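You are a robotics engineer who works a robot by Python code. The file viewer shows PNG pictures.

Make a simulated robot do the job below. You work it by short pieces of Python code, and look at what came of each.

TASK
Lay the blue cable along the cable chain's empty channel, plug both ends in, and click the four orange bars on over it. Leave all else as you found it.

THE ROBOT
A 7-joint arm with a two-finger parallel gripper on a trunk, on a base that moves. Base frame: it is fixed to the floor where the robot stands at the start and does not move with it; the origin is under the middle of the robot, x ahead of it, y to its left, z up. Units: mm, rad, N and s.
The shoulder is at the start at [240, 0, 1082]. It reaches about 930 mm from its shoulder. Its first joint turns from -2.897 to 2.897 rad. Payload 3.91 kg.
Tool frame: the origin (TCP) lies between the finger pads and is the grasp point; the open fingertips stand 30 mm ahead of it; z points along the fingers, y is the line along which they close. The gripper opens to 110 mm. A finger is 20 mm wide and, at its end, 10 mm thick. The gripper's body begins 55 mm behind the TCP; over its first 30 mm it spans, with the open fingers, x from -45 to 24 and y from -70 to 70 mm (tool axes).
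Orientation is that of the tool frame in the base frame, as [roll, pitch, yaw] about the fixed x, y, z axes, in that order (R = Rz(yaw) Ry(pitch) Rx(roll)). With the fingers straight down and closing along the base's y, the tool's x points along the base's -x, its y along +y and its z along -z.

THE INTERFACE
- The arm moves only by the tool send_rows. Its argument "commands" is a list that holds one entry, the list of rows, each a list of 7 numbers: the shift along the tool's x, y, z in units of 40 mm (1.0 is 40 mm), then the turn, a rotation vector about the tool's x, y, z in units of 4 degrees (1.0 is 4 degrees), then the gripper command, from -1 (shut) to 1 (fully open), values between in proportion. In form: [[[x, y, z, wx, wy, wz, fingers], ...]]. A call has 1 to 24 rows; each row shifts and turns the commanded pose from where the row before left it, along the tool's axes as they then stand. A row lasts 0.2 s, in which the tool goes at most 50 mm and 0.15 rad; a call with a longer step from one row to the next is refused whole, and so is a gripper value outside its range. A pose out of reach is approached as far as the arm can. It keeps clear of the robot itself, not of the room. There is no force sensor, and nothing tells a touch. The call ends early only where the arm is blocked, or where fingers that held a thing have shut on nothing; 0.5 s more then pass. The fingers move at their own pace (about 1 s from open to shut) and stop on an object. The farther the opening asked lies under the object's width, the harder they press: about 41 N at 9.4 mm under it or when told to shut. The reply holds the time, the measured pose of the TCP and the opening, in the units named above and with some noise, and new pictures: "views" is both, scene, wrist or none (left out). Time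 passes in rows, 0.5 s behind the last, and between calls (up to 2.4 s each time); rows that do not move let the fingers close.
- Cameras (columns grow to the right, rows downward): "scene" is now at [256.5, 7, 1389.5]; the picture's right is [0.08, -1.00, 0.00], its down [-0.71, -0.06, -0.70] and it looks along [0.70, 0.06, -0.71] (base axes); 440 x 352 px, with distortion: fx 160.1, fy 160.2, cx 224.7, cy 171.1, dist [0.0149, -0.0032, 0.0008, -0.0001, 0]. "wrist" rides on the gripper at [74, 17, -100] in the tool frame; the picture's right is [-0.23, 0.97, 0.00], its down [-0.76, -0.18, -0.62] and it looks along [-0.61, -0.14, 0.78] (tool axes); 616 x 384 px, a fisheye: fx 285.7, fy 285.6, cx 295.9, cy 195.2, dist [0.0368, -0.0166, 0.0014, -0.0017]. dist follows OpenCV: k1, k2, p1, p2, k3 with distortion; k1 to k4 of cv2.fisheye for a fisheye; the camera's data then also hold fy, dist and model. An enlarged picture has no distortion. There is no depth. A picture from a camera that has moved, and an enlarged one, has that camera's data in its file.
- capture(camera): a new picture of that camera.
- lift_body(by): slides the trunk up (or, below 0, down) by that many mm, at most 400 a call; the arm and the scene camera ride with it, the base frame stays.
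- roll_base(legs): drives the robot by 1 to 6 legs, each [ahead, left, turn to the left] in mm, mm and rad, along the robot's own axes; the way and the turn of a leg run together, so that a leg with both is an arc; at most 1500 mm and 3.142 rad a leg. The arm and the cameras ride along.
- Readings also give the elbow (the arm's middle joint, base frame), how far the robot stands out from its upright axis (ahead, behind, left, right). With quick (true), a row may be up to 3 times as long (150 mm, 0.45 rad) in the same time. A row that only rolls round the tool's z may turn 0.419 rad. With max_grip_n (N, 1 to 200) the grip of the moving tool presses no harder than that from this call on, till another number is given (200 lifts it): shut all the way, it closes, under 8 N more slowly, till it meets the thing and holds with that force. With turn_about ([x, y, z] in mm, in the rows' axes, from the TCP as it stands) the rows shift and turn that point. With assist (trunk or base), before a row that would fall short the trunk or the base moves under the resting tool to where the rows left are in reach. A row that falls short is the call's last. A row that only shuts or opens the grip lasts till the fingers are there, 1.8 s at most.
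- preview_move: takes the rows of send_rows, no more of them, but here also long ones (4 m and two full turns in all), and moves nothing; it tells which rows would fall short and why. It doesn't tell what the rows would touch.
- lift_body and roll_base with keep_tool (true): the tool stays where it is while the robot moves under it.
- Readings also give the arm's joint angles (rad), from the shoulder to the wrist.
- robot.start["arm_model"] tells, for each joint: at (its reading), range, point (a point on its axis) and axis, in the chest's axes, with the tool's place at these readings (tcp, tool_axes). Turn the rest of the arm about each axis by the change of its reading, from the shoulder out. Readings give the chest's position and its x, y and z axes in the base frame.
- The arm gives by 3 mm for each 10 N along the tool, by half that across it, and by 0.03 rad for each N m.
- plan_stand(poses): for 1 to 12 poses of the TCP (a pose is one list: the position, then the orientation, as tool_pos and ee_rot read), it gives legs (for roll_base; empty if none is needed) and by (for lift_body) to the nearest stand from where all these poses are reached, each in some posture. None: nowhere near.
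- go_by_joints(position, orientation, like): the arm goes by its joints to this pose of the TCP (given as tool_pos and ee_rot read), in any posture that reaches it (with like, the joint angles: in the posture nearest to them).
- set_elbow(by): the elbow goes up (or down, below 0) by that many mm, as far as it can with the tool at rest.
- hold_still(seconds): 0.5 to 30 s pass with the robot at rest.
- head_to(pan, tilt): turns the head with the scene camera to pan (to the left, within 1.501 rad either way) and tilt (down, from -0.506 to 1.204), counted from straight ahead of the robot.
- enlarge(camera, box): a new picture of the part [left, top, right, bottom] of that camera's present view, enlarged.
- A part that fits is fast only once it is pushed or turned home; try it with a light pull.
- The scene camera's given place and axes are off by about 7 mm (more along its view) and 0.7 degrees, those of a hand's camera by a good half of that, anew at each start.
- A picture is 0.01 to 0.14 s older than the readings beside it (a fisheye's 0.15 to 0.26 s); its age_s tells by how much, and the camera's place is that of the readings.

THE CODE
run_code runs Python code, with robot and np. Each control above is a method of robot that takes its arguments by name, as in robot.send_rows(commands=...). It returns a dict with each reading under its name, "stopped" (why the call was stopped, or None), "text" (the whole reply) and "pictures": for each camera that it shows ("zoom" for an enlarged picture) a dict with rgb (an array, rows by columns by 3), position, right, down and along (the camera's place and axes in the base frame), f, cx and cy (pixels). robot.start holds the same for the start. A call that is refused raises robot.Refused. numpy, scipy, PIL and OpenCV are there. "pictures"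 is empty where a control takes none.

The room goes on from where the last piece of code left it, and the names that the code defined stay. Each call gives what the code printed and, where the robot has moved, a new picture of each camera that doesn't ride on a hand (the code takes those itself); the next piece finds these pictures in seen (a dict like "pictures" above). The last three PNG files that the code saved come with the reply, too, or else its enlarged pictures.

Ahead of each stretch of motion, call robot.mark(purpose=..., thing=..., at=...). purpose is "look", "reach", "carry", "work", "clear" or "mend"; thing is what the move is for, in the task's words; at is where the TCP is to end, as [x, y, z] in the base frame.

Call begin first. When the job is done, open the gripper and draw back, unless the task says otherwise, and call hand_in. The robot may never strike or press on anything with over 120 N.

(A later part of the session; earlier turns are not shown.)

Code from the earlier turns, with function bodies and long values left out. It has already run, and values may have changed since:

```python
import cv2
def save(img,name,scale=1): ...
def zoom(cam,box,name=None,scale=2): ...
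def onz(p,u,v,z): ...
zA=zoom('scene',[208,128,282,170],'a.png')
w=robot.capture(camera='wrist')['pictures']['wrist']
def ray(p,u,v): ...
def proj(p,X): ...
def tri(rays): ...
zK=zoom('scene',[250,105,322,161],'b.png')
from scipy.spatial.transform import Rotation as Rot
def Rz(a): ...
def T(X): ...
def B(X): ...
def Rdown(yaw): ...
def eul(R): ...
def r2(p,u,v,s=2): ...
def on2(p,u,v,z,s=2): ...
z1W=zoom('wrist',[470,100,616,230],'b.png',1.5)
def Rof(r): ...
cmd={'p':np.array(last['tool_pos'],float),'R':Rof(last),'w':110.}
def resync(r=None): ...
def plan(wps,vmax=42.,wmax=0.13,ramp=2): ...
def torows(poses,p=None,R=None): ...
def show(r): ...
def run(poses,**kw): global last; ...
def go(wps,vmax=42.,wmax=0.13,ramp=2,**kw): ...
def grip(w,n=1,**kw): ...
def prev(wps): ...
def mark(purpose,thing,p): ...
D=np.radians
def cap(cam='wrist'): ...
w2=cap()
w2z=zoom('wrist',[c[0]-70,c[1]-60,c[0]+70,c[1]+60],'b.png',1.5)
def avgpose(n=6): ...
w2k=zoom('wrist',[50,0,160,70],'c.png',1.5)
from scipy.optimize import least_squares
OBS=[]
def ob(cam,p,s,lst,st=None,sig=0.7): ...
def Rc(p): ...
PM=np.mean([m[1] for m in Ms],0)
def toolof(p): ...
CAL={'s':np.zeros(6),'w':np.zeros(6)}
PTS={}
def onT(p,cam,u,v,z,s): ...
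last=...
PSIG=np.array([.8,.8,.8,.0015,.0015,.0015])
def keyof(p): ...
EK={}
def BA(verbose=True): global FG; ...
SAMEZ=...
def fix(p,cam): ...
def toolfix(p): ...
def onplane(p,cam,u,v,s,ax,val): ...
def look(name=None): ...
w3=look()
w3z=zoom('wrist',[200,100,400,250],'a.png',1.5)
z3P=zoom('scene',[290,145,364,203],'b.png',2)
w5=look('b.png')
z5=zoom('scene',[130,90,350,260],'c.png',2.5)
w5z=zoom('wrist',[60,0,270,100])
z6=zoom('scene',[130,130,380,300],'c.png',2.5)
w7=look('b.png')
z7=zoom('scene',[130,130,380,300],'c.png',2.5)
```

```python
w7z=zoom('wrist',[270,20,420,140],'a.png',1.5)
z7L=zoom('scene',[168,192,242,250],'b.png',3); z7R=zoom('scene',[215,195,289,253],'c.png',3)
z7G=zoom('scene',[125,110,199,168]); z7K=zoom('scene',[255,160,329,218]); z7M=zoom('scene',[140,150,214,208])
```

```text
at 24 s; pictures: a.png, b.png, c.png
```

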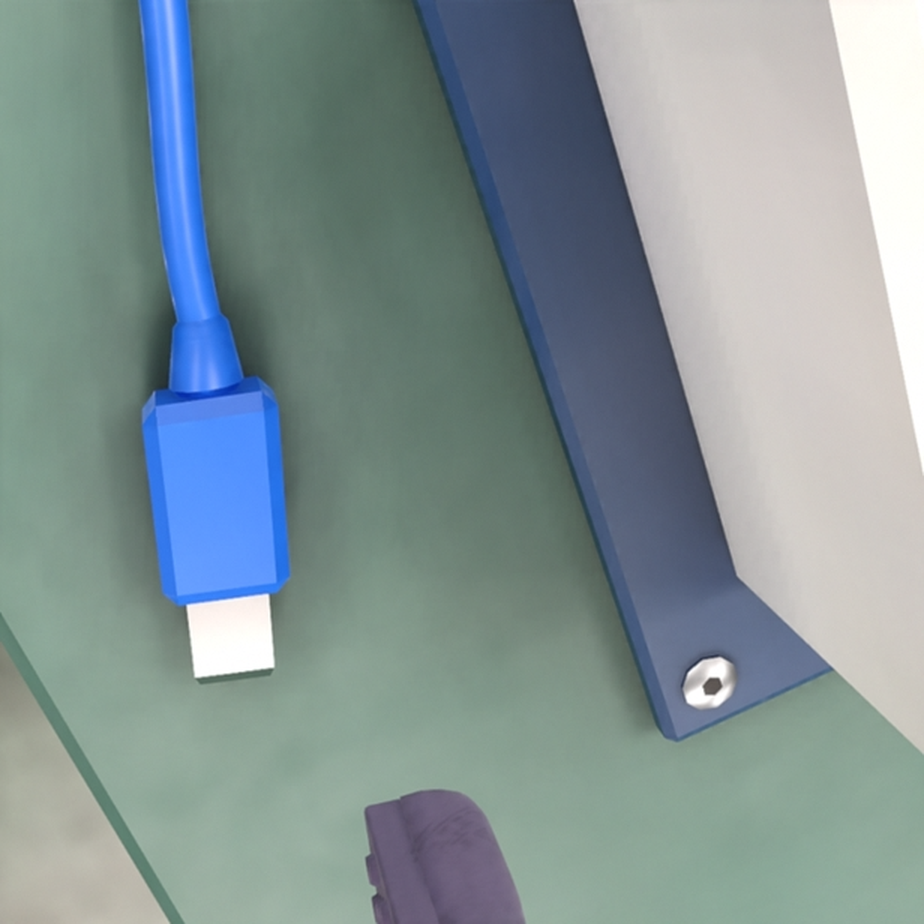

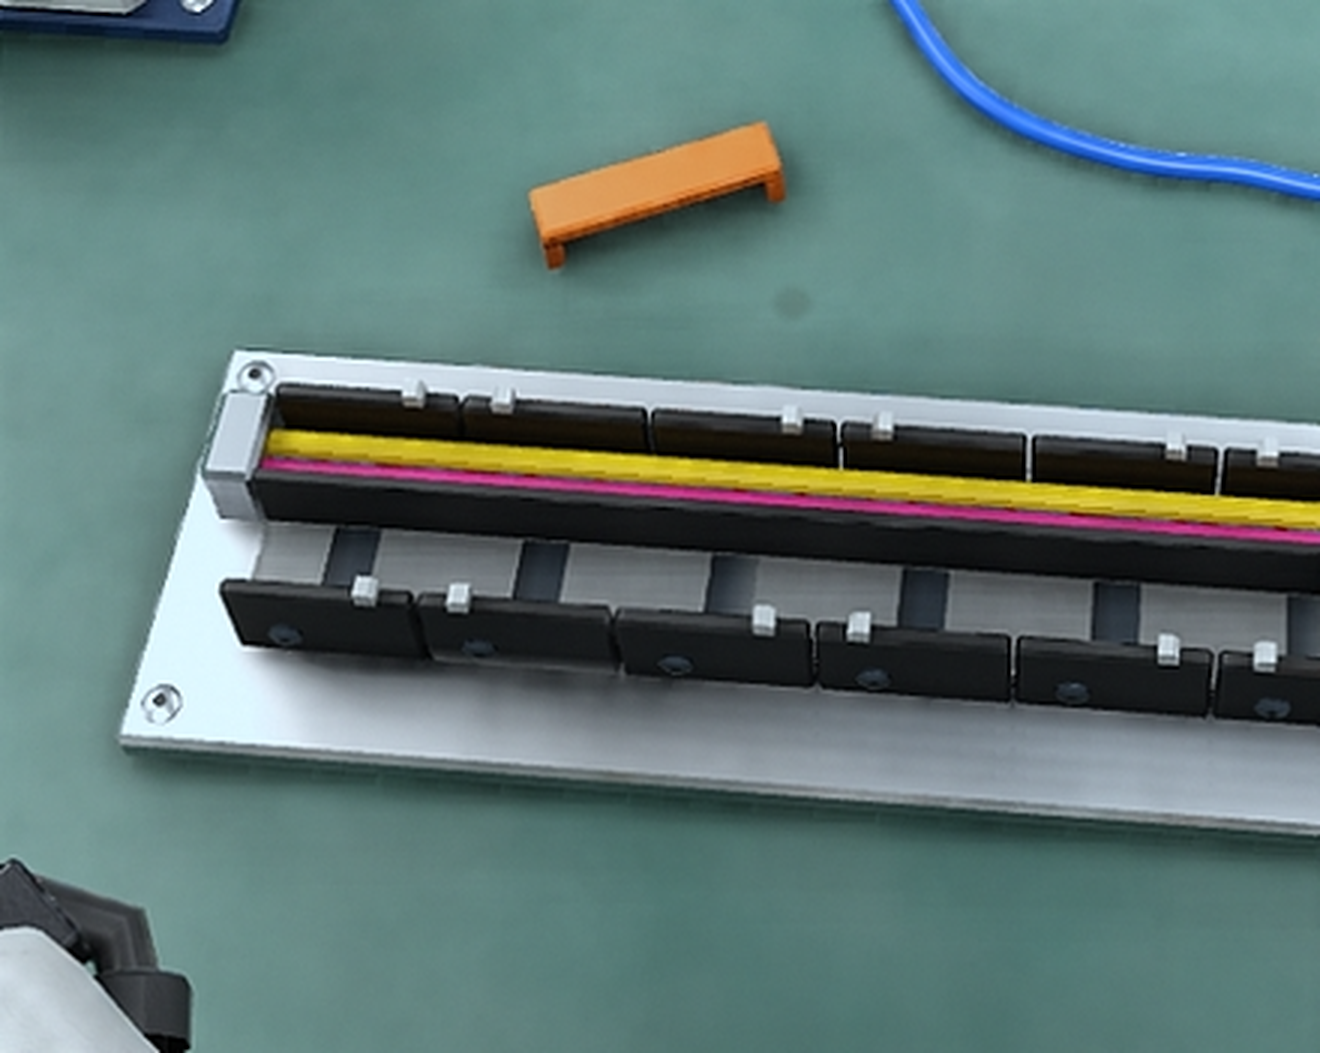

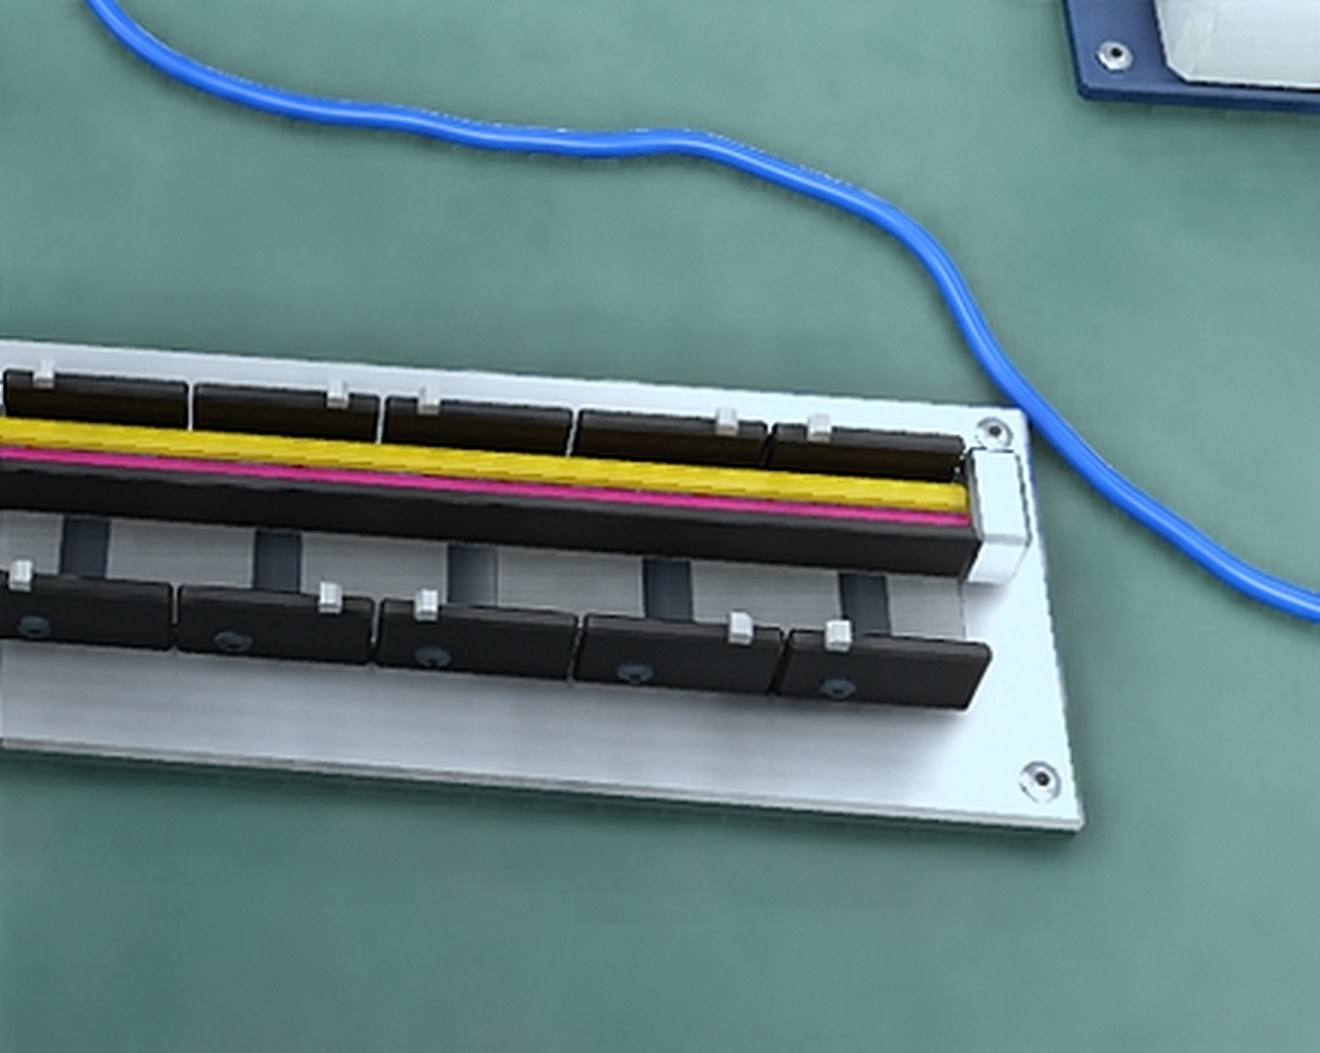

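```python
save(z7G['rgb'],'a.png',3);save(z7K['rgb'],'b.png',3);save(w5z['rgb'],'c.png',1.5)
```

```text
at 24 s; pictures: a.png, b.png, c.png
```

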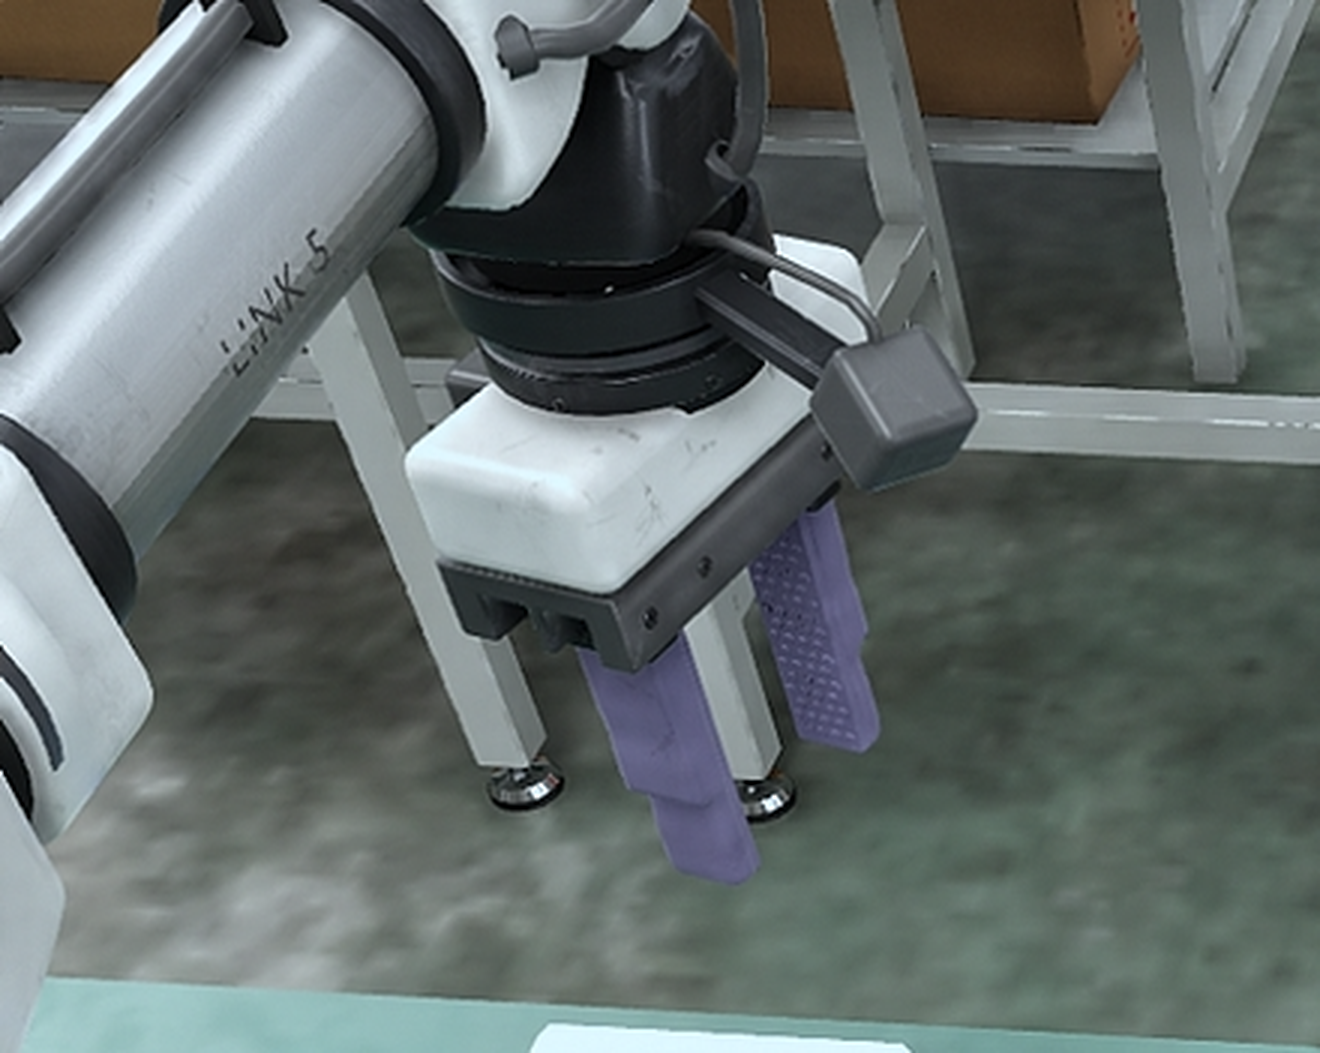

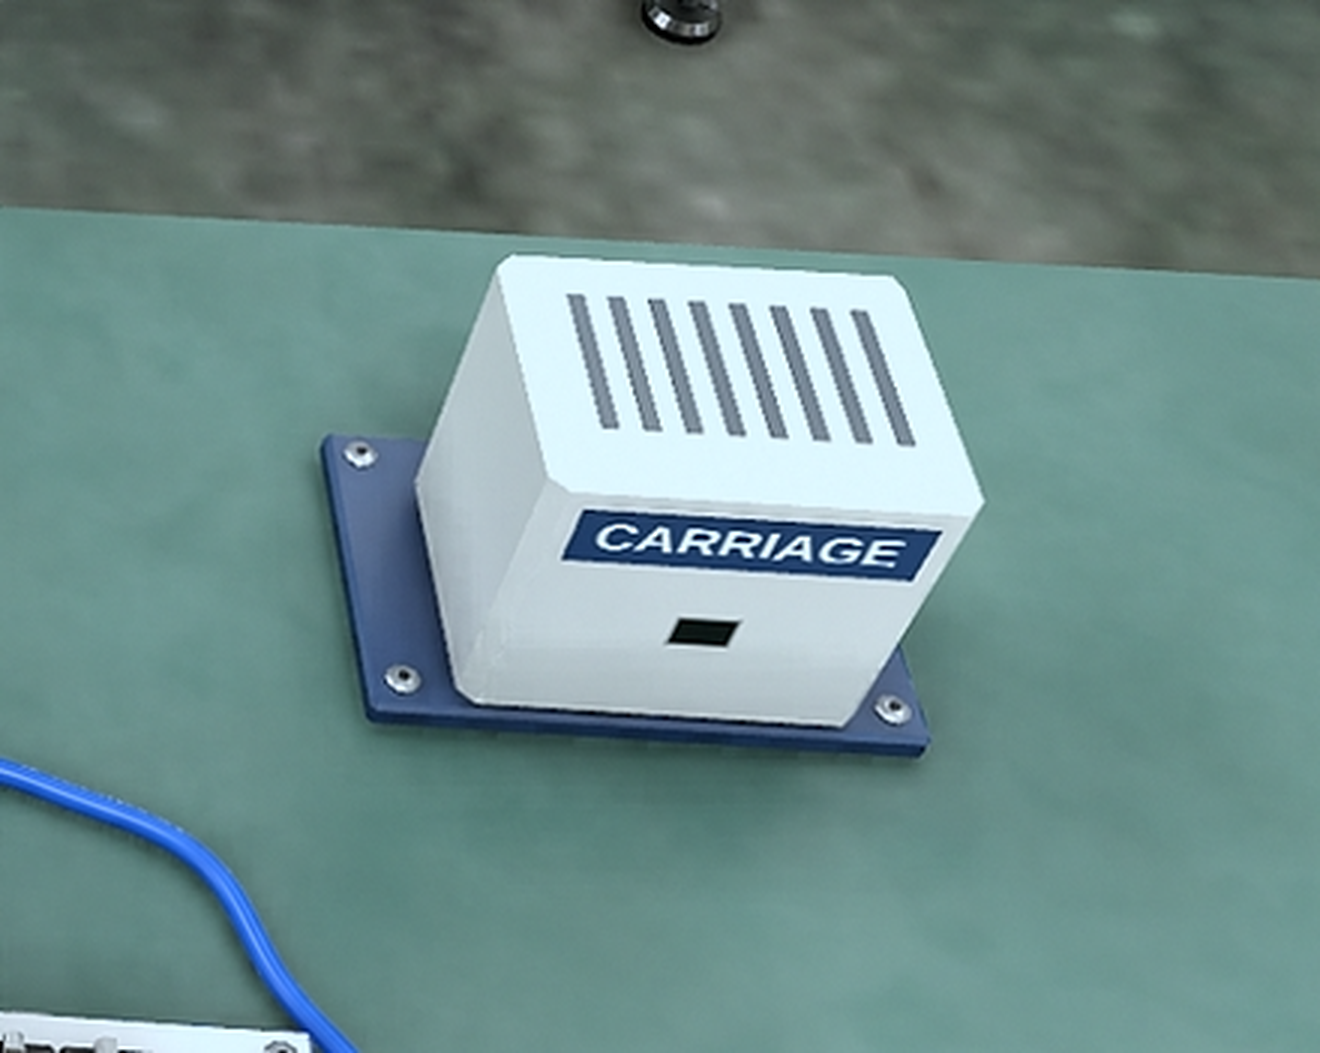

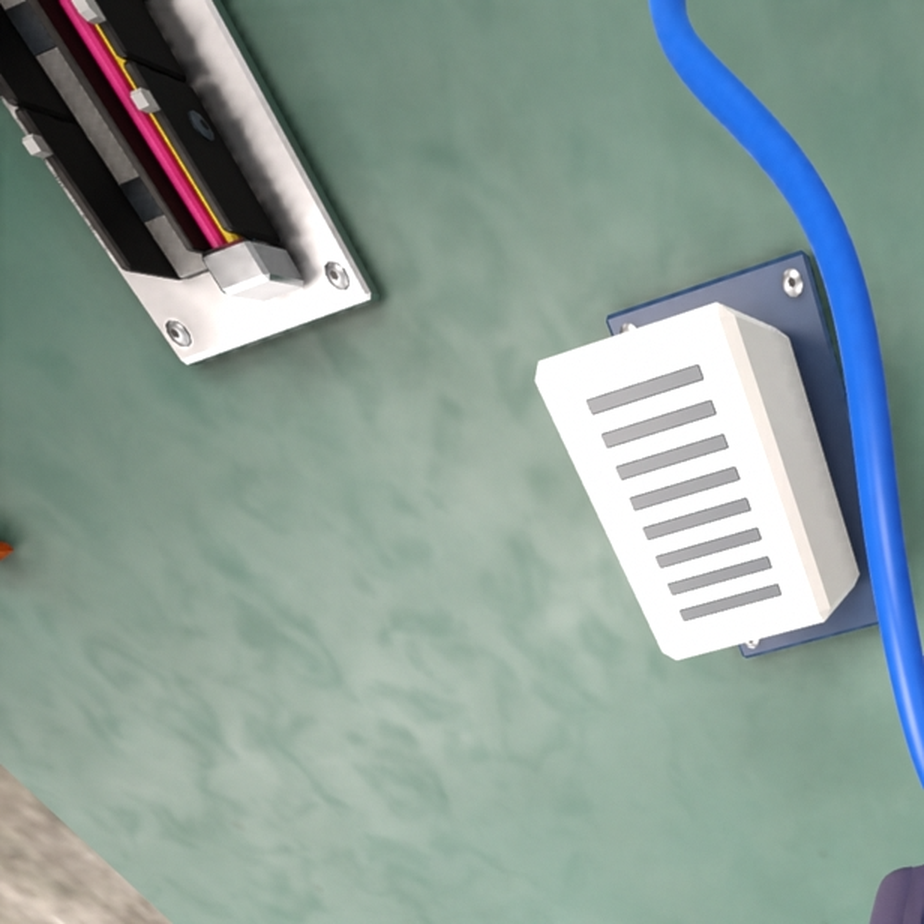

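```python
ob('s',z7L,3,[('plate screw FL',161,702),('pegF1',365,584),('pegF2',458,592),('pegF3',764,613),('pegF4',859,620),('pegF5',1169,643),('pegF6',1266,651),('pegB1',413,388),('pegB2',503,394)])
ob('s',z7R,3,[('plate screw FR',1042,778),('plate screw BR',995,430),('pegF5',330,592),('pegF6',427,599),('pegF7',741,622),('pegF8',839,629),('pegB7',727,415),('pegB8',820,422)])
ob('s',zA,2,[('pegF5',518,334),('pegF6',559,334),('pegF7',692,334),('pegF8',733,334),('pegB7',675,277),('pegB8',715,277)])
ob('s',z7K,3,[('car screw FR',894,706),('car screw FL',403,675),('car screw BL',361,450),('car socket',703.5,632),('car v1F',610,428),('car v8F',907,445),('car v1B',575,294),('car v8B',859,310)])
ob('s',zK,2,[('car screw FL',331,382),('car screw BL',301,310)])
ob('w',w5z,1.5,[('plate screw FR',176,333),('plate screw BR',335,275),('car screw BL',793,282),('car v1F',590,407),('car v8F',682.5,615),('car v1B',701,372),('car v8B',779.5,590),('pegF8',30,145),('pegB8',139,100)],sig=1)
ob('w',z1W,1.5,[('plate screw FR',455,763),('plate screw BR',426,841)],sig=1)
ob('s',z7G,3,[('@s1',650,617),('@s2',705,567),('@s4',826,452),(('F',-1,-1),802,741),(('F',1,-1),861,753)],st=(w7,45.5))
ob('w',w3z,1.5,[('rp tipN',416,579),('rp tipF',505,564)],sig=1)
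ob('s',z3P,2,[('@s1',380,166),('@s2',400,203),('@s3',451,299),('@s4',473,342),(('F',1,1),335,384),(('F',-1,1),385,387)],st=(w3,41.9))
SAMEZ[0]+=['car screw FL','car screw BL'];SAMEZ[2]+=['pegF5','pegF6','pegF7','pegF8','pegB1','pegB2','pegB7','pegB8'];SAMEZ.append(['plate screw FL','plate screw FR','plate screw BR']);SAMEZ.append(['car v1F','car v8F','car v1B','car v8B'])
BA()
for p in (w2,w3,w7): print('tool',T(toolfix(p)[0]),T(toolof(p)[0]))
tz=T(PTS['rp tipN'])[2]
c=[onT(w7z,'w',u,v,tz+3.5,1.5) for u,v in [(158,423),(264,411),(277,582),(176,594)]];print(c)
LP=np.mean(c,0);d=(c[2]+c[3]-c[0]-c[1]);print(LP,np.degrees(np.arctan2(d[1],d[0])),np.linalg.norm(c[1]-c[0]),np.linalg.norm(d)/2)
print('main screw BL',onT(w7z,'w',712,686,T(PTS['main screw BR'])[2],1.5))
cab=np.array([onT(z7,'s',u,v,821,2.5) for u,v in [(212,250),(240,262),(275,277),(310,280),(340,282),(360,294),(380,322),(405,355),(435,372),(500,383),(545,386),(580,396),(605,413),(630,450),(680,491),(725,509),(790,501),(850,516),(905,524),(927,527)]])
print(cab); print('len',np.linalg.norm(np.diff(cab,axis=0),axis=1).sum()+np.linalg.norm(LP[:2]-cab[0,:2]))
```

```text
scene [-0.2  0.1 -1.6] [-0.19, 0.14, 0.15] wrist [ 0.1 -2.3  6.4] [0.15, -0.01, 0.26] sd [0.2 0.4 0.8] [0.13, 0.08, 0.09] finger [ 9.3  0.6 29.9] cost 177.1 113
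@s1 [ 23.1  45.7 -63.2] [0.4 0.3 0.7]
@s2 [ 23.2  25.  -63.3] [0.4 0.2 0.7]
@s3 [ 23.2 -25.  -63.3] [0.4 0.2 0.7]
@s4 [ 23.1 -45.7 -63.2] [0.4 0.3 0.7]
car screw BL [1190.1 -344.8  826. ] [1.2 0.7 1. ]
car screw FL [1123.  -345.4  825.9] [1.  0.8 1. ]
car screw FR [1122.8 -459.1  825.9] [0.8 0.7 1. ]
car socket [1112.8 -401.8  862.7] [1.3 0.9 1.5]
car v1B [1166.2 -369.5  917. ] [1.1 0.7 1.3]
car v1F [1126.6 -369.2  917. ] [1.3 0.7 1.3]
car v8B [1165.5 -431.7  917. ] [1.1 0.8 1.3]
car v8F [1126.1 -431.3  917. ] [1.3 0.8 1.3]
main screw BR [1193.5   81.3  825.9] [1.4 1.  1. ]
main screw FL [1124.1  195.5  825.9] [1.4 1.2 1. ]
main screw FR [1124.    81.2  825.9] [1.3 1.  1. ]
main socket [1115.2  137.9  862.7] [1.6 1.2 1.5]
pegB1 [1007.2   -2.8  852.8] [1.1 0.9 1.1]
pegB2 [1007.3  -21.7  852.8] [1.1 0.9 1.1]
pegB7 [1006.7 -242.7  852.8] [1.  0.8 1.1]
pegB8 [1005.6 -261.2  852.9] [1.  0.8 1.1]
pegF1 [963.6  -2.9 852.8] [1.1 1.  1.1]
pegF2 [963.5 -21.7 852.8] [1.  0.9 1.1]
pegF3 [963.5 -82.9 852.8] [1.  0.9 1.1]
pegF4 [ 963.5 -101.8  852.8] [1.  0.9 1.1]
pegF5 [ 963.  -162.8  852.8] [1.  0.8 1.1]
pegF6 [ 962.8 -181.8  852.8] [1.  0.8 1.1]
pegF7 [ 962.6 -242.7  852.8] [1.  0.8 1.1]
pegF8 [ 961.8 -261.   852.9] [1.  0.8 1.1]
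plate screw BR [1020.5 -303.5  828.2] [1.  0.8 1.2]
plate screw FL [947.4  39.4 828.1] [1.1 1.  1.2]
plate screw FR [ 946.6 -303.4  828.1] [0.9 0.8 1.2]
rp tipF [1248.9 -597.7  827.4] [0.7 0.9 1.2]
rp tipN [1237.3 -597.9  827.1] [0.7 0.8 1.1]
wallFLtop [963.6  27.1 848.2] [1.3 1.1 1.7]
  big w ('F', -1, 1) [0.4 3.6]
  big s car screw BL [-0.7  3.5]
  big s car v1F [ 0.7 -3. ]
  big s car v8F [ 0.2 -2.4]
  big s car v1B [ 0.7 -3.1]
  big s car v8B [ 0.6 -2.5]
  big w car screw BL [ 2.3 -0.1]
  big w car v1F [-4.   0.1]
  big w car v8F [-3.9  0.5]
  big w car v1B [-2.3 -0.1]
  big w car v8B [-2.4 -0.1]
  big w pegF8 [ 3.  -0.2]
  big w pegB8 [ 2.8 -0.5]
  big s @s4 [ 22.4 -20.2]
tool [1250.9 -570.9  911.4] [1251.3 -571.4  911.2]
tool [1245.1 -573.7  851.7] [1243.4 -572.1  851.1]
tool [1261.2  147.7  948.5] [1261.   146.6  947.7]
[array([1245.5,  124. ,  830.6]), array([1232.4,  129.4,  830.6]), array([1240.4,  150.2,  830.6]), array([1253.8,  144.9,  830.6])]
[1243.   137.1  830.6] 68.68232772988092 14.142691469274423 22.40652389636787
main screw BL [1189.2  197.2  825.9]
[[1245.7  120.7  821. ]
 [1229.8   84.9  821. ]
 [1210.7   41.6  821. ]
 [1209.1    3.1  821. ]
 [1208.6  -29.5  821. ]
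 [1193.4  -53.2  821. ]
 [1157.5  -78.4  821. ]
 [1118.5 -107.4  821. ]
 [1100.8 -137.8  821. ]
 [1092.9 -199.9  821. ]
 [1092.7 -242.2  821. ]
 [1084.  -274.2  821. ]
 [1067.4 -295.5  821. ]
 [1031.6 -313.3  821. ]
 [ 996.5 -350.2  821. ]
 [ 983.4 -384.4  821. ]
 [ 994.3 -439.9  821. ]
 [ 984.9 -485.2  821. ]
 [ 981.3 -527.5  821. ]
 [ 980.1 -544.3  821. ]]
len 784.7853777768357
at 24 s; pictures: none, as the robot has not moved
```

```python
OBS[:]=[o if not(o[1] is z7G and o[4]=='@s4') else o[:4]+('@s3',)+o[5:] for o in OBS]
for a,b in [((w7,597,164),(w7z,712,686)),((w5,118,28),(w5z,176,333)),((w2,120,38),(w2k,368,438))]:
    print(np.round(r2(*a,1.5)[1],4).tolist(),np.round(r2(*b,1.5)[1],4).tolist(),{k:b[0][k] for k in ('f','cx','cy')})
for n,u,v,z in [('plate screw FR',176,333,826),('plate screw BR',335,275,826),('car screw BL',793,282,826),('car screw FL',628,331,826),('car screw FR',751,638,826),('v1F',590,407,912),('v8F',682.5,615,912),('v1B',701,372,912),('v8B',779.5,590,912)]:
    print(n,T(onz(dict(w5z,position=w5z['position']+Rc(w5z)@CAL['w'][:3]),(u+.5)/1.5-.5,(v+.5)/1.5-.5,z)))
for n,u,v,z in [('car screw FR',894,706,826),('car screw FL',403,675,826),('car screw BL',361,450,826),('car v1F',610,428,912),('car v8F',907,445,912),('car v1B',575,294,912),('car v8B',859,310,912)]:
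    print(n,onT(z7K,'s',u,v,z,3))
print(onT(w2k,'w',368,438,826,1.5),onT(w2k,'w',814,280,826,1.5))
```

```text
[-0.1818, 0.4392, -0.8798] [-0.1817, 0.443, -0.8779] {'f': 976.5, 'cx': 100.2, 'cy': 767.6}
[-0.6241, 0.1385, -0.769] [-0.6223, 0.1385, -0.7704] {'f': 491.9, 'cx': 662.0, 'cy': 666.9}
[-0.6275, 0.1184, -0.7695] [-0.631, 0.1189, -0.7666] {'f': 675.2, 'cx': 984.8, 'cy': 868.8}
plate screw FR [ 934.5 -301.1  826. ]
plate screw BR [1010.4 -301.1  826. ]
car screw BL [1184.6 -343.1  826. ]
car screw FL [1113.9 -341.5  826. ]
car screw FR [1114.1 -458.9  826. ]
v1F [1121.3 -368.2  912. ]
v8F [1121.3 -432.7  912. ]
v1B [1161.6 -368.3  912. ]
v8B [1161.4 -433.1  912. ]
car screw FR [1122.7 -459.3  826. ]
car screw FL [1123.2 -345.4  826. ]
car screw BL [1192.6 -345.5  826. ]
car v1F [1129.2 -370.8  912. ]
car v8F [1129.  -433.8  912. ]
car v1B [1168.9 -371.   912. ]
car v8B [1168.6 -434.   912. ]
[1123.1 -459.   826. ] [1191.7 -459.3  826. ]
at 24 s; pictures: none, as the robot has not moved
```

```python
print(w5['position'],w5z['position'],EK[keyof(w5z)][:3],np.degrees(EK[keyof(w5z)][3:]))
tp,tR=toolof(w5)
im=cv2.resize(z5['rgb'],None,fx=8,fy=8,interpolation=cv2.INTER_CUBIC)
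for X in [PTS[n] for n in ('@s1','@s2','@s3','@s4')]+[np.array([9.3,-19,30]),np.array([-9.3,-19,30])]:
    u,v=(proj(fix(z5,'s'),tp+tR@X)+.5)*8; cv2.circle(im,(int(u),int(v)),3,(255,0,0),-1)
save(im[0:800,2800:3520],'a.png')
def overlay(p,cam,pts,s,name,crop=None):
    im=cv2.resize(p['rgb'],None,fx=s,fy=s,interpolation=cv2.INTER_CUBIC); q=fix(p,cam)
    for X in pts:
        u,v=(proj(q,X)+.5)*s-.5
        if abs(u)<1e4 and abs(v)<1e4: cv2.circle(im,(int(round(u)),int(round(v))),2,(255,0,0),-1)
    save(im,name)
save(z7M['rgb'],'b.png',3)
w7m=zoom('wrist',[380,0,550,150],'c.png',1.5)
```

```text
[1281.5 -294.7 1235.3] [1281.5 -294.7 1235.3] [-0.8 -0.3 -6.3] [-0.1 -0.3  0. ]
at 24 s; pictures: a.png, b.png, c.png
```

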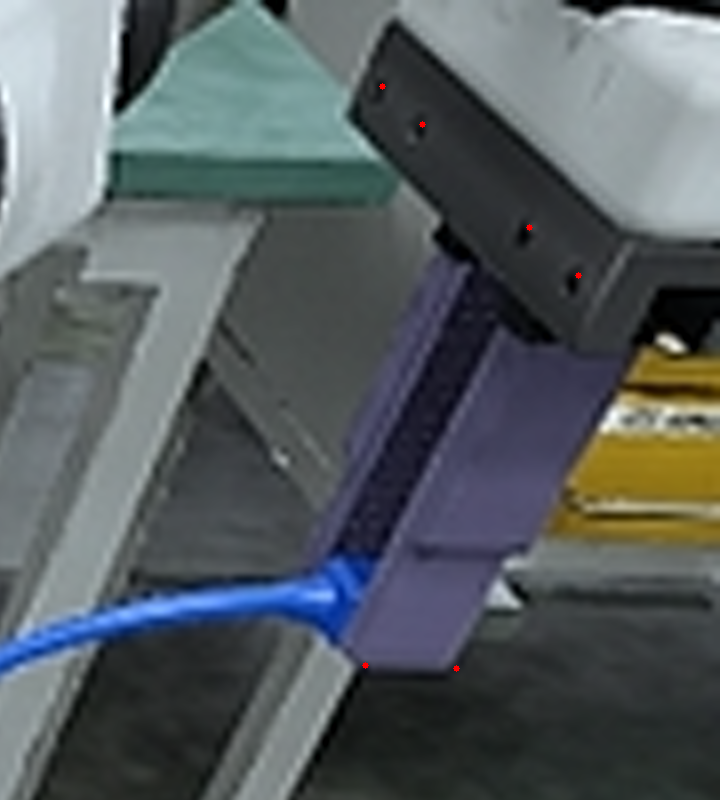

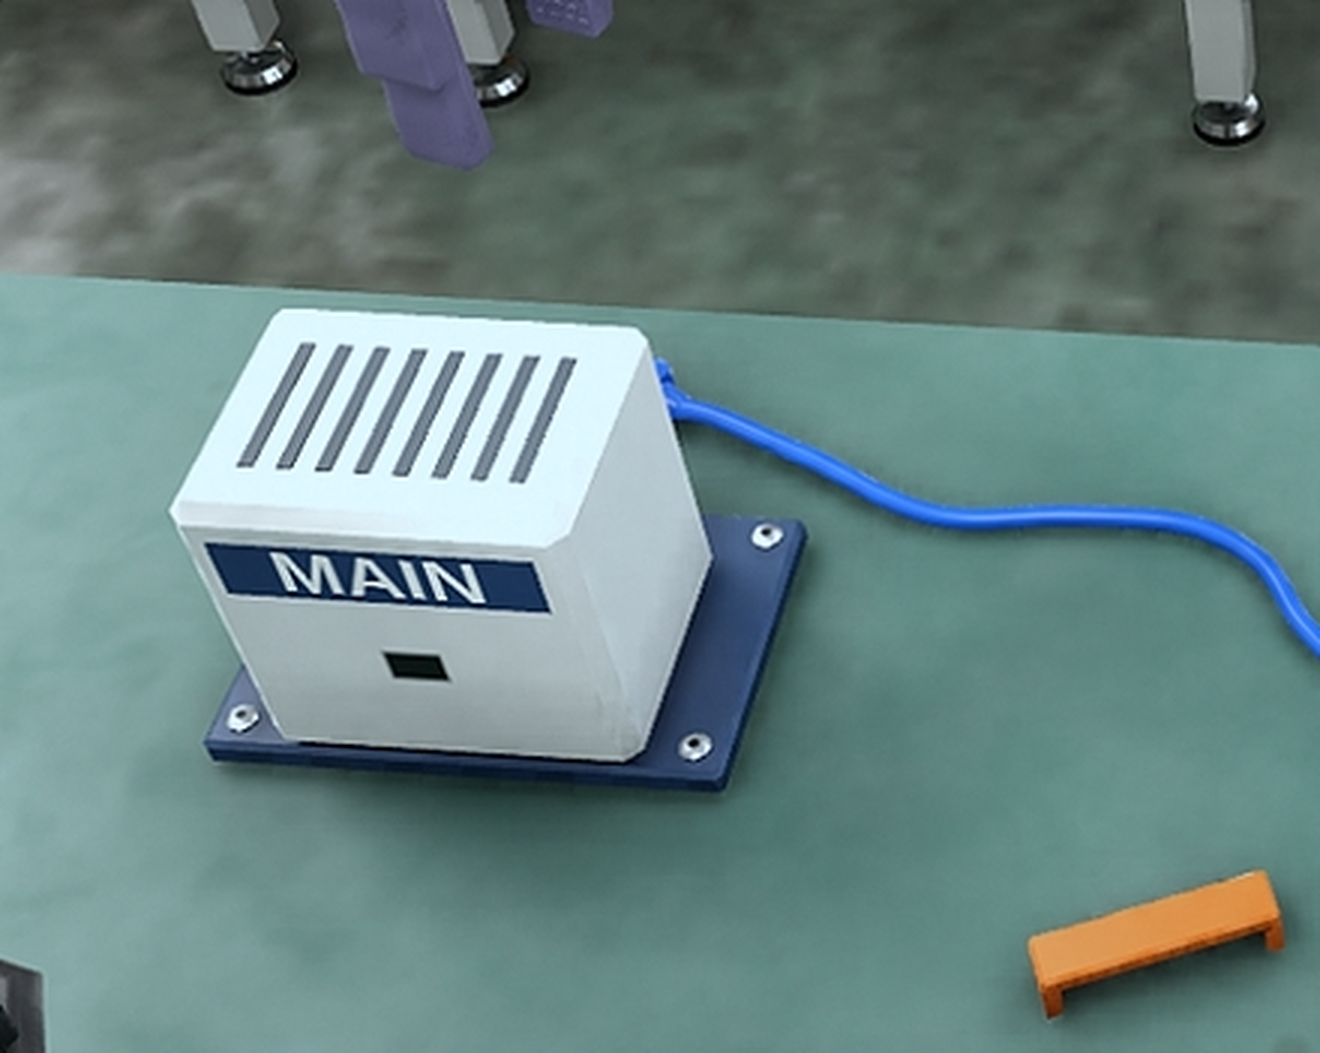

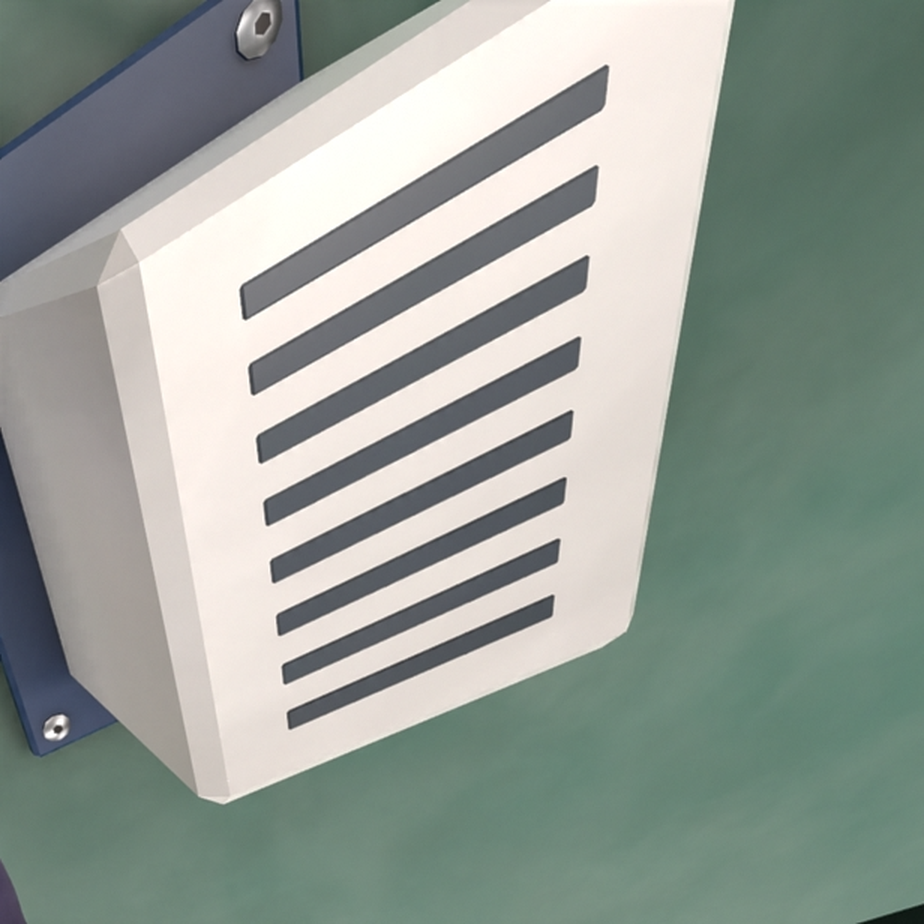

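```python
ray0,proj0=ray,proj
INT={'s':np.zeros(2),'w':np.zeros(2)}
def warp(c,ab,cam,inv=False):
    r=np.hypot(c[0],c[1])
    if r<1e-12: return c
    if cam=='s':
        k=(1+ab[0]); k=1/k if inv else k
        return np.array([c[0]*k,c[1]*k,c[2]])
    t=np.arctan2(r,c[2])
    if inv:
        t2=t
        for _ in range(6): t2=t/(1+ab[0]+ab[1]*t2*t2)
    else: t2=t*(1+ab[0]+ab[1]*t*t)
    return np.array([np.sin(t2)*c[0]/r,np.sin(t2)*c[1]/r,np.cos(t2)])
def ray(p,u,v):
    o,d=ray0(p,u,v)
    if 'ab' in p:
        M=np.array([p['right'],p['down'],p['along']]); d=M.T@warp(M@d,p['ab'],p['cam'],True); d/=np.linalg.norm(d)
    return o,d
def proj(p,X):
    if 'ab' in p:
        M=np.array([p['right'],p['down'],p['along']]); X=p['position']+100*M.T@warp(M@(np.array(X)-p['position']),p['ab'],p['cam'])
    return proj0(p,X)
def fix(p,cam):
    c=CAL[cam];e=EK.get(keyof(p),np.zeros(6))
    R=Rc(p); R2=Rot.from_rotvec(e[3:]).as_matrix()@R@Rot.from_rotvec(c[3:]).as_matrix(); q=dict(p)
    q['position']=p['position']+R@c[:3]+e[:3]; q['right'],q['down'],q['along']=R2.T; q['ab']=INT[cam]; q['cam']=cam
    return q
from scipy.sparse import lil_matrix
def BA(verbose=True):
    global FG
    names=sorted({o[4] for o in OBS if isinstance(o[4],str)})
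    keys=sorted({keyof(o[1]) for o in OBS}|{keyof(o[6][0]) for o in OBS if o[6]})
    x0=[]
    for n in names:
        if n in PTS: x0.append(PTS[n]); continue
        rs=[]
        for o in OBS:
            if o[4]==n:
                a,d=ray(fix(o[1],o[0]),o[2],o[3])
                if n[0]=='@':
                    tp,tR=toolof(o[6][0]); a,d=tR.T@(a-tp),tR.T@d
                rs.append((a,d))
        x0.append(tri(rs)[0])
    nk=len(keys);off=18+6*nk
    x0=np.concatenate([CAL['s'],CAL['w'],[10,0.4,30],INT['w'],INT['s'][:1],np.ravel([EK.get(k,np.zeros(6)) for k in keys]),np.ravel(x0)])
    pre=[(keys.index(keyof(o[1])),Rc(o[1]),(keys.index(keyof(o[6][0])),o[6][0]['position'],toolof(o[6][0])[1]) if o[6] else None,names.index(o[4]) if isinstance(o[4],str) else None,{k:v for k,v in o[1].items() if k!='rgb'}) for o in OBS]
    def res(x):
        out=[];Rm={'s':Rot.from_rotvec(x[3:6]).as_matrix(),'w':Rot.from_rotvec(x[9:12]).as_matrix()};tm={'s':x[:3],'w':x[6:9]};ab={'w':x[15:17],'s':[x[17],0]}
        e=x[18:off].reshape(-1,6);Re=Rot.from_rotvec(e[:,3:]).as_matrix()
        for (cam,p,u,v,n,sig,st),(ki,R,tl,ni,q) in zip(OBS,pre):
            if ni is not None: X=x[off+3*ni:off+3*ni+3]
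            else: X=np.array([n[1]*x[12],n[2]*(st[1]/2+x[13]),x[14]])
            if tl: X=tl[1]+e[tl[0],:3]+Re[tl[0]]@tl[2]@(X-PM)
            q['position']=p['position']+R@tm[cam]+e[ki,:3];q['right'],q['down'],q['along']=(Re[ki]@R@Rm[cam]).T;q['ab']=ab[cam];q['cam']=cam
            out+=list((proj(q,X)-[u,v])/sig)
        out+=list(x[:3]/[5,5,8])+list(x[3:6]/0.009)+list(x[6:9]/[3,3,4])+list(x[9:12]/0.008)+[(x[12]-10)/1,(x[13]-.4)/.5,(x[14]-30)/.5,x[15]/.02,x[16]/.005,x[17]/.01]
        out+=list((e/PSIG).ravel())
        P=lambda n:x[off+3*names.index(n):off+3*names.index(n)+3]
        for g in SAMEZ:
            g=[n for n in g if n in names]
            out+=[(P(n)[2]-P(g[0])[2])/0.15 for n in g[1:]]
        out+=list((P('@s1')-P('@s4')*[1,-1,1])/.1)+list((P('@s2')-P('@s3')*[1,-1,1])/.1)
        return np.array(out)
    s=least_squares(res,x0,loss='soft_l1',f_scale=2,x_scale='jac',max_nfev=12)
    x=s.x;CAL['s']=x[:6];CAL['w']=x[6:12];FG=x[12:15];INT['w']=x[15:17];INT['s']=np.array([x[17],0])
    for k,e in zip(keys,x[18:off].reshape(-1,6)): EK[k]=e
    sd=np.sqrt(np.diag(np.linalg.pinv(s.jac.T@s.jac,rcond=1e-14)))
    print('scene',x[:3],np.round(np.degrees(x[3:6]),2).tolist(),'wrist',x[6:9],np.round(np.degrees(x[9:12]),2).tolist(),'sd',sd[6:9],np.round(np.degrees(sd[9:12]),2).tolist(),'finger',FG,'int',np.round(x[15:18],4).tolist(),'cost',round(s.cost,1),len(OBS))
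    for i,n in enumerate(names):
        PTS[n]=x[off+3*i:off+3*i+3]
        if verbose is True or (verbose and any(n.startswith(v) for v in verbose)): print(n,PTS[n] if n[0]=='@' else T(PTS[n]),sd[off+3*i:off+3*i+3])
    rr=s.fun[:2*len(OBS)].reshape(-1,2)
    for o,e in zip(OBS,rr):
        if np.abs(e).max()>2.2: print('  big',o[0],o[4],e)
ob('s',z7M,3,[('main screw FL',242,714),('main screw FR',694,743),('main screw BR',767,531),('main socket',416,666),('main v1F',244,467),('main v8F',517,482),('main v1B',309,344),('main v8B',570,358)])
ob('w',w7m,1.5,[('main screw BR',264,23),('main v8F',606.5,86),('main v8B',242,303),('main v1F',553,605),('main v1B',288.5,720)],sig=1)
SAMEZ[-1]+=['main v1F','main v8F','main v1B','main v8B']
OBS[:]=[o for o in OBS if not(o[1] is z1W and o[4]==('F',-1,1))]
BA()
for k,e in EK.items(): print(np.array(k),e[:3],np.round(np.degrees(e[3:]),2).tolist())
```

```text
scene [-0.2 -0.1 -2.1] [-0.19, 0.14, 0.1] wrist [-0.  -2.4  6. ] [0.1, 0.03, 0.19] sd [0.2 0.4 0.9] [0.13, 0.1, 0.09] finger [ 9.3  0.5 29.9] int [0.0019, 0.0024, -0.0003] cost 736.5 125
@s1 [ 23.1  45.8 -63.3] [0.5 0.3 0.7]
@s2 [ 23.1  25.1 -63.3] [0.5 0.2 0.7]
@s3 [ 23.2 -25.1 -63.3] [0.5 0.2 0.7]
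@s4 [ 23.2 -45.8 -63.2] [0.5 0.3 0.7]
car screw BL [1190.8 -345.1  826.6] [1.  0.7 1. ]
car screw FL [1122.9 -345.5  826.6] [1.  0.8 1. ]
car screw FR [1123.  -459.5  826.6] [0.8 0.8 1. ]
car socket [1113.4 -402.2  862.7] [1.4 0.9 1.5]
car v1B [1167.  -369.8  915.3] [0.8 0.7 1.1]
car v1F [1127.7 -369.7  915.3] [0.9 0.7 1.1]
car v8B [1166.6 -432.6  915.3] [0.8 0.8 1.1]
car v8F [1127.3 -432.3  915.3] [0.9 0.8 1.1]
main screw BR [1165.    73.9  826.9] [18.8  6.6  1. ]
main screw FL [1123.9  195.6  826.6] [1.2 1.2 1. ]
main screw FR [1123.7   81.3  826.6] [1.1 1.  1. ]
main socket [1115.   138.2  862.7] [1.4 1.2 1.5]
main v1B [1168.2  168.6  915.4] [0.9 1.1 1.1]
main v1F [1128.9  168.6  915.3] [0.9 1.  1.1]
main v8B [1168.6  105.9  915.3] [0.8 1.  1.1]
main v8F [1129.4  106.   915.3] [0.9 0.9 1.1]
pegB1 [1006.9   -2.8  853.1] [1.  0.9 1.1]
pegB2 [1007.1  -21.8  853.1] [1.  0.9 1.1]
pegB7 [1006.7 -242.9  853.1] [1.  0.8 1.1]
pegB8 [1006.  -261.8  853.1] [1.  0.8 1.1]
pegF1 [963.3  -2.9 853.1] [1.  0.9 1.1]
pegF2 [963.2 -21.8 853.1] [1.  0.9 1.1]
pegF3 [963.2 -83.  853.1] [1.  0.8 1.1]
pegF4 [ 963.3 -101.9  853.1] [1.  0.8 1.1]
pegF5 [ 962.9 -162.9  853.1] [1.  0.8 1.1]
pegF6 [ 962.8 -181.9  853.1] [1.  0.8 1.1]
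pegF7 [ 962.6 -242.9  853.1] [1.  0.8 1.1]
pegF8 [ 962.2 -261.7  853.1] [1.  0.8 1.1]
plate screw BR [1021. -304.  828.] [0.9 0.8 1.2]
plate screw FL [947.2  39.4 827.9] [1.  0.9 1.2]
plate screw FR [ 947.  -304.1  827.9] [1.  0.8 1.2]
rp tipF [1248.6 -597.5  827.7] [0.7 0.9 1.2]
rp tipN [1237.  -597.7  827.4] [0.7 0.9 1.1]
wallFLtop [963.2  27.  848.6] [1.3 1.  1.7]
  big s main screw BR [ 7.4 19.6]
  big s main screw BR [ 0.3 39.2]
  big w ('F', -1, 1) [0.4 3.7]
  big s car screw BL [-0.4  2.5]
  big s main screw BR [ 0.1 40.9]
  big w main screw BR [-162.    75.1]
[ 256.5    7.  1389.5] [ 0.1  0.2 -0.2] [-0.02, 0.05, 0.03]
[ 299.8 -376.6 1091.5] [-0.1  0.1 -0.1] [-0.01, 0.02, 0.03]
[ 719.1  -93.1 1389.7] [-0.   0.2  0.2] [0.03, 0.0, 0.01]
[ 720.1  -93.3 1390.6] [-0.1 -0.1 -0.2] [0.01, 0.03, -0.02]
[ 792.7 -472.5 1091.2] [-0.   0.1  0.1] [0.01, -0.0, 0.0]
[1305.5 -393.8 1013.2] [-0.7  0.7  0.4] [0.04, 0.05, 0.0]
[ 720.1  -93.4 1389.7] [-0.1  0.2  0.6] [0.01, 0.0, 0.02]
[ 720.3  -93.4 1390.7] [ 0.3 -0.5  0.5] [-0.11, -0.1, -0.02]
[1214.1  179.6 1049.8] [0.4 1.1 1.1] [0.09, -0.11, 0.13]
[1281.5 -294.7 1235.3] [ 0.2 -0.2 -3.6] [-0.1, -0.45, -0.13]
[1297.4 -395.1  953.1] [ 1.5 -1.3  0.6] [-0.04, -0.01, 0.01]
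at 24 s; pictures: none, as the robot has not moved
```

```python
OBS[:]=[o if not(o[1] is w7m and o[4]=='main screw BR') else o[:4]+('main screw FR',)+o[5:] for o in OBS]
OBS[:]=[o for o in OBS if not(o[1] is w and o[4]==('F',-1,1))]
del PTS['main screw BR']
PSIG=np.array([1.1,1.1,1.1,.003,.003,.003])
BA(['main','car s','pegF1','pegF8','pegB1','rp'])
for k,e in EK.items(): print(np.array(k),e[:3],np.round(np.degrees(e[3:]),2).tolist())
for p in (w2,w3,w7): print('tool',T(toolfix(p)[0]),T(toolof(p)[0]))
tz=T(PTS['rp tipN'])[2]
c=[onT(w7z,'w',u,v,tz+3.5,1.5) for u,v in [(158,423),(264,411),(277,582),(176,594)]];print(c)
LP=np.mean(c,0);d=(c[2]+c[3]-c[0]-c[1]);print(LP,np.degrees(np.arctan2(d[1],d[0])),np.linalg.norm(c[1]-c[0]),np.linalg.norm(d)/2)
print('main screw BL',onT(w7z,'w',712,686,T(PTS['main screw BR'])[2],1.5))
zt=T(PTS['main v1B'])[2]
print('box top',[onT(w7m,'w',u,v,z,1.5) for u,v,z in [(139,264,zt),(227,797,zt),(98,287,zt-3),(199,795,zt-3),(632,615,zt)]])
c=[onT(w2z,'w',u,v,tz+3.5,1.5) for u,v in [(320,466),(448,439),(491,622),(372,650)]];d=(c[2]+c[3]-c[0]-c[1]);print(np.linalg.norm(c[1]-c[0]),np.linalg.norm(d)/2)
tp,tR=toolfix(w7)
for u,v in [(636,672),(612,598)]:
    o,d=r2(fix(z7G,'s'),u,v,3);o,d=tR.T@(o-tp),tR.T@d;print(o+d*(23-o[0])/d[0])
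```

```text
scene [ 1.5 -0.8 -2.9] [-0.32, 0.08, 0.05] wrist [-0.2 -2.3  5. ] [0.21, 0.1, 0.04] sd [0.3 0.5 0.9] [0.15, 0.11, 0.1] finger [ 9.4  0.6 29.9] int [0.0088, -0.002, 0.0018] cost 28.1 124
car screw BL [1189.9 -345.3  826.9] [1.  0.9 1.2]
car screw FL [1120.9 -345.5  826.9] [1.  0.9 1.2]
car screw FR [1121.  -459.   826.9] [1.  0.9 1.2]
car socket [1111.  -401.8  863.6] [1.4 1.  1.6]
main screw BR [1190.8   79.9  826.9] [1.2 1.2 1.2]
main screw FL [1121.6  193.9  826.9] [1.3 1.4 1.2]
main screw FR [1121.1   79.9  826.9] [1.1 1.1 1.2]
main socket [1112.3  136.2  863.6] [1.5 1.3 1.6]
main v1B [1167.5  167.7  912.9] [1.1 1.2 1.1]
main v1F [1128.   167.7  912.9] [1.1 1.2 1.1]
main v8B [1167.7  104.8  912.9] [1.  1.1 1.1]
main v8F [1128.2  104.8  912.9] [1.1 1.1 1.1]
pegB1 [1004.6   -4.3  854.5] [1.2 1.  1.3]
pegF1 [961.2  -4.5 854.5] [1.2 1.  1.3]
pegF8 [ 960.7 -262.2  854.5] [1.2 0.9 1.3]
rp tipF [1247.4 -596.5  828.7] [0.9 1.1 1.3]
rp tipN [1235.9 -596.8  828.2] [0.9 1.1 1.2]
[ 256.5    7.  1389.5] [ 0.1 -0.4  0.1] [-0.02, -0.01, 0.03]
[ 299.8 -376.6 1091.5] [0.1 0.  0.2] [0.03, -0.06, 0.01]
[ 719.1  -93.1 1389.7] [-0.5  0.1 -0.3] [0.08, 0.02, -0.01]
[ 720.1  -93.3 1390.6] [-0.  -0.   0.1] [0.03, 0.04, -0.02]
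[ 792.7 -472.5 1091.2] [0.  0.1 0.1] [0.03, -0.01, 0.0]
[1305.5 -393.8 1013.2] [-1.9  1.   0.8] [0.03, 0.11, 0.05]
[ 720.1  -93.4 1389.7] [ 0.2  0.5 -0.1] [0.04, 0.08, 0.0]
[ 720.3  -93.4 1390.7] [ 0.2 -0.2  0.2] [-0.15, -0.1, -0.01]
[1214.1  179.6 1049.8] [ 0.1  0.9 -1.1] [-0.09, 0.01, 0.1]
[1281.5 -294.7 1235.3] [ 1.2 -0.9 -1.2] [-0.08, -0.43, -0.12]
[1297.4 -395.1  953.1] [ 0.2 -1.2  1. ] [-0.05, -0.0, 0.0]
tool [1249.4 -570.1  912. ] [1251.3 -571.4  911.2]
tool [1243.5 -573.3  852.2] [1243.4 -572.1  851.1]
tool [1261.1  147.5  946.5] [1261.   146.6  947.7]
[array([1245.4,  122.7,  831.7]), array([1232.5,  128. ,  831.7]), array([1240.3,  148.6,  831.7]), array([1253.5,  143.4,  831.7])]
[1242.9  135.7  831.7] 69.0005430496263 13.910109409351762 22.041509521170052
main screw BL [1189.8  194.5  826.9]
box top [array([1178.9,   94.6,  912.9]), array([1179.2,  178.3,  912.9]), array([1183.1,   94.6,  909.9]), array([1182.8,  177.4,  909.9]), array([1116.6,  175.5,  912.9])]
13.810889434911823 21.50489951168556
[ 23.   54.8 -55.4]
[ 23.   54.1 -74.9]
at 24 s; pictures: none, as the robot has not moved
```

```python
def sync(p=None):
    p=p or cap()
    a,Ra=toolof(p)
    cmd['p']=(a+np.array(last['tool_pos']))/2*0.7+0.3*cmd['p']
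cmd['p']=toolfix(w7)[0]
ax=np.array([np.cos(D(69)),np.sin(D(69)),0]);ay=np.array([-ax[1],ax[0],0])
g=LP-3.5*ax-6*ay; g[2]=851
print(g)
mark('reach','blue cable (left plug)',g)
go([(g+[0,0,45],Rdown(D(69)),42),(g+[0,0,14],None,42)],vmax=28)
w8=look('a.png'); w8z=zoom('wrist',[200,80,400,230],'b.png',1.5)
z8M=zoom('scene',[135,135,209,193],'c.png',2)
```

```text
[1247.3  130.2  851. ]
t 25.6 pos [1245.5  132.7  865.1] err [-1.8  2.4  0.1] angerr [0.09, 0.06, 0.08] w 42.6 stopped None q [-1.114, 1.578, 1.614, 1.255, -1.588, -1.532, -1.349] elbow [ 886.1  146.5 1085.1]
cam-tool [1246.4  130.8  863.8] read [1245.5  132.7  865.1] cmd [1247.3  130.2  865. ]
at 26 s; pictures: scene, a.png, b.png, c.png
```

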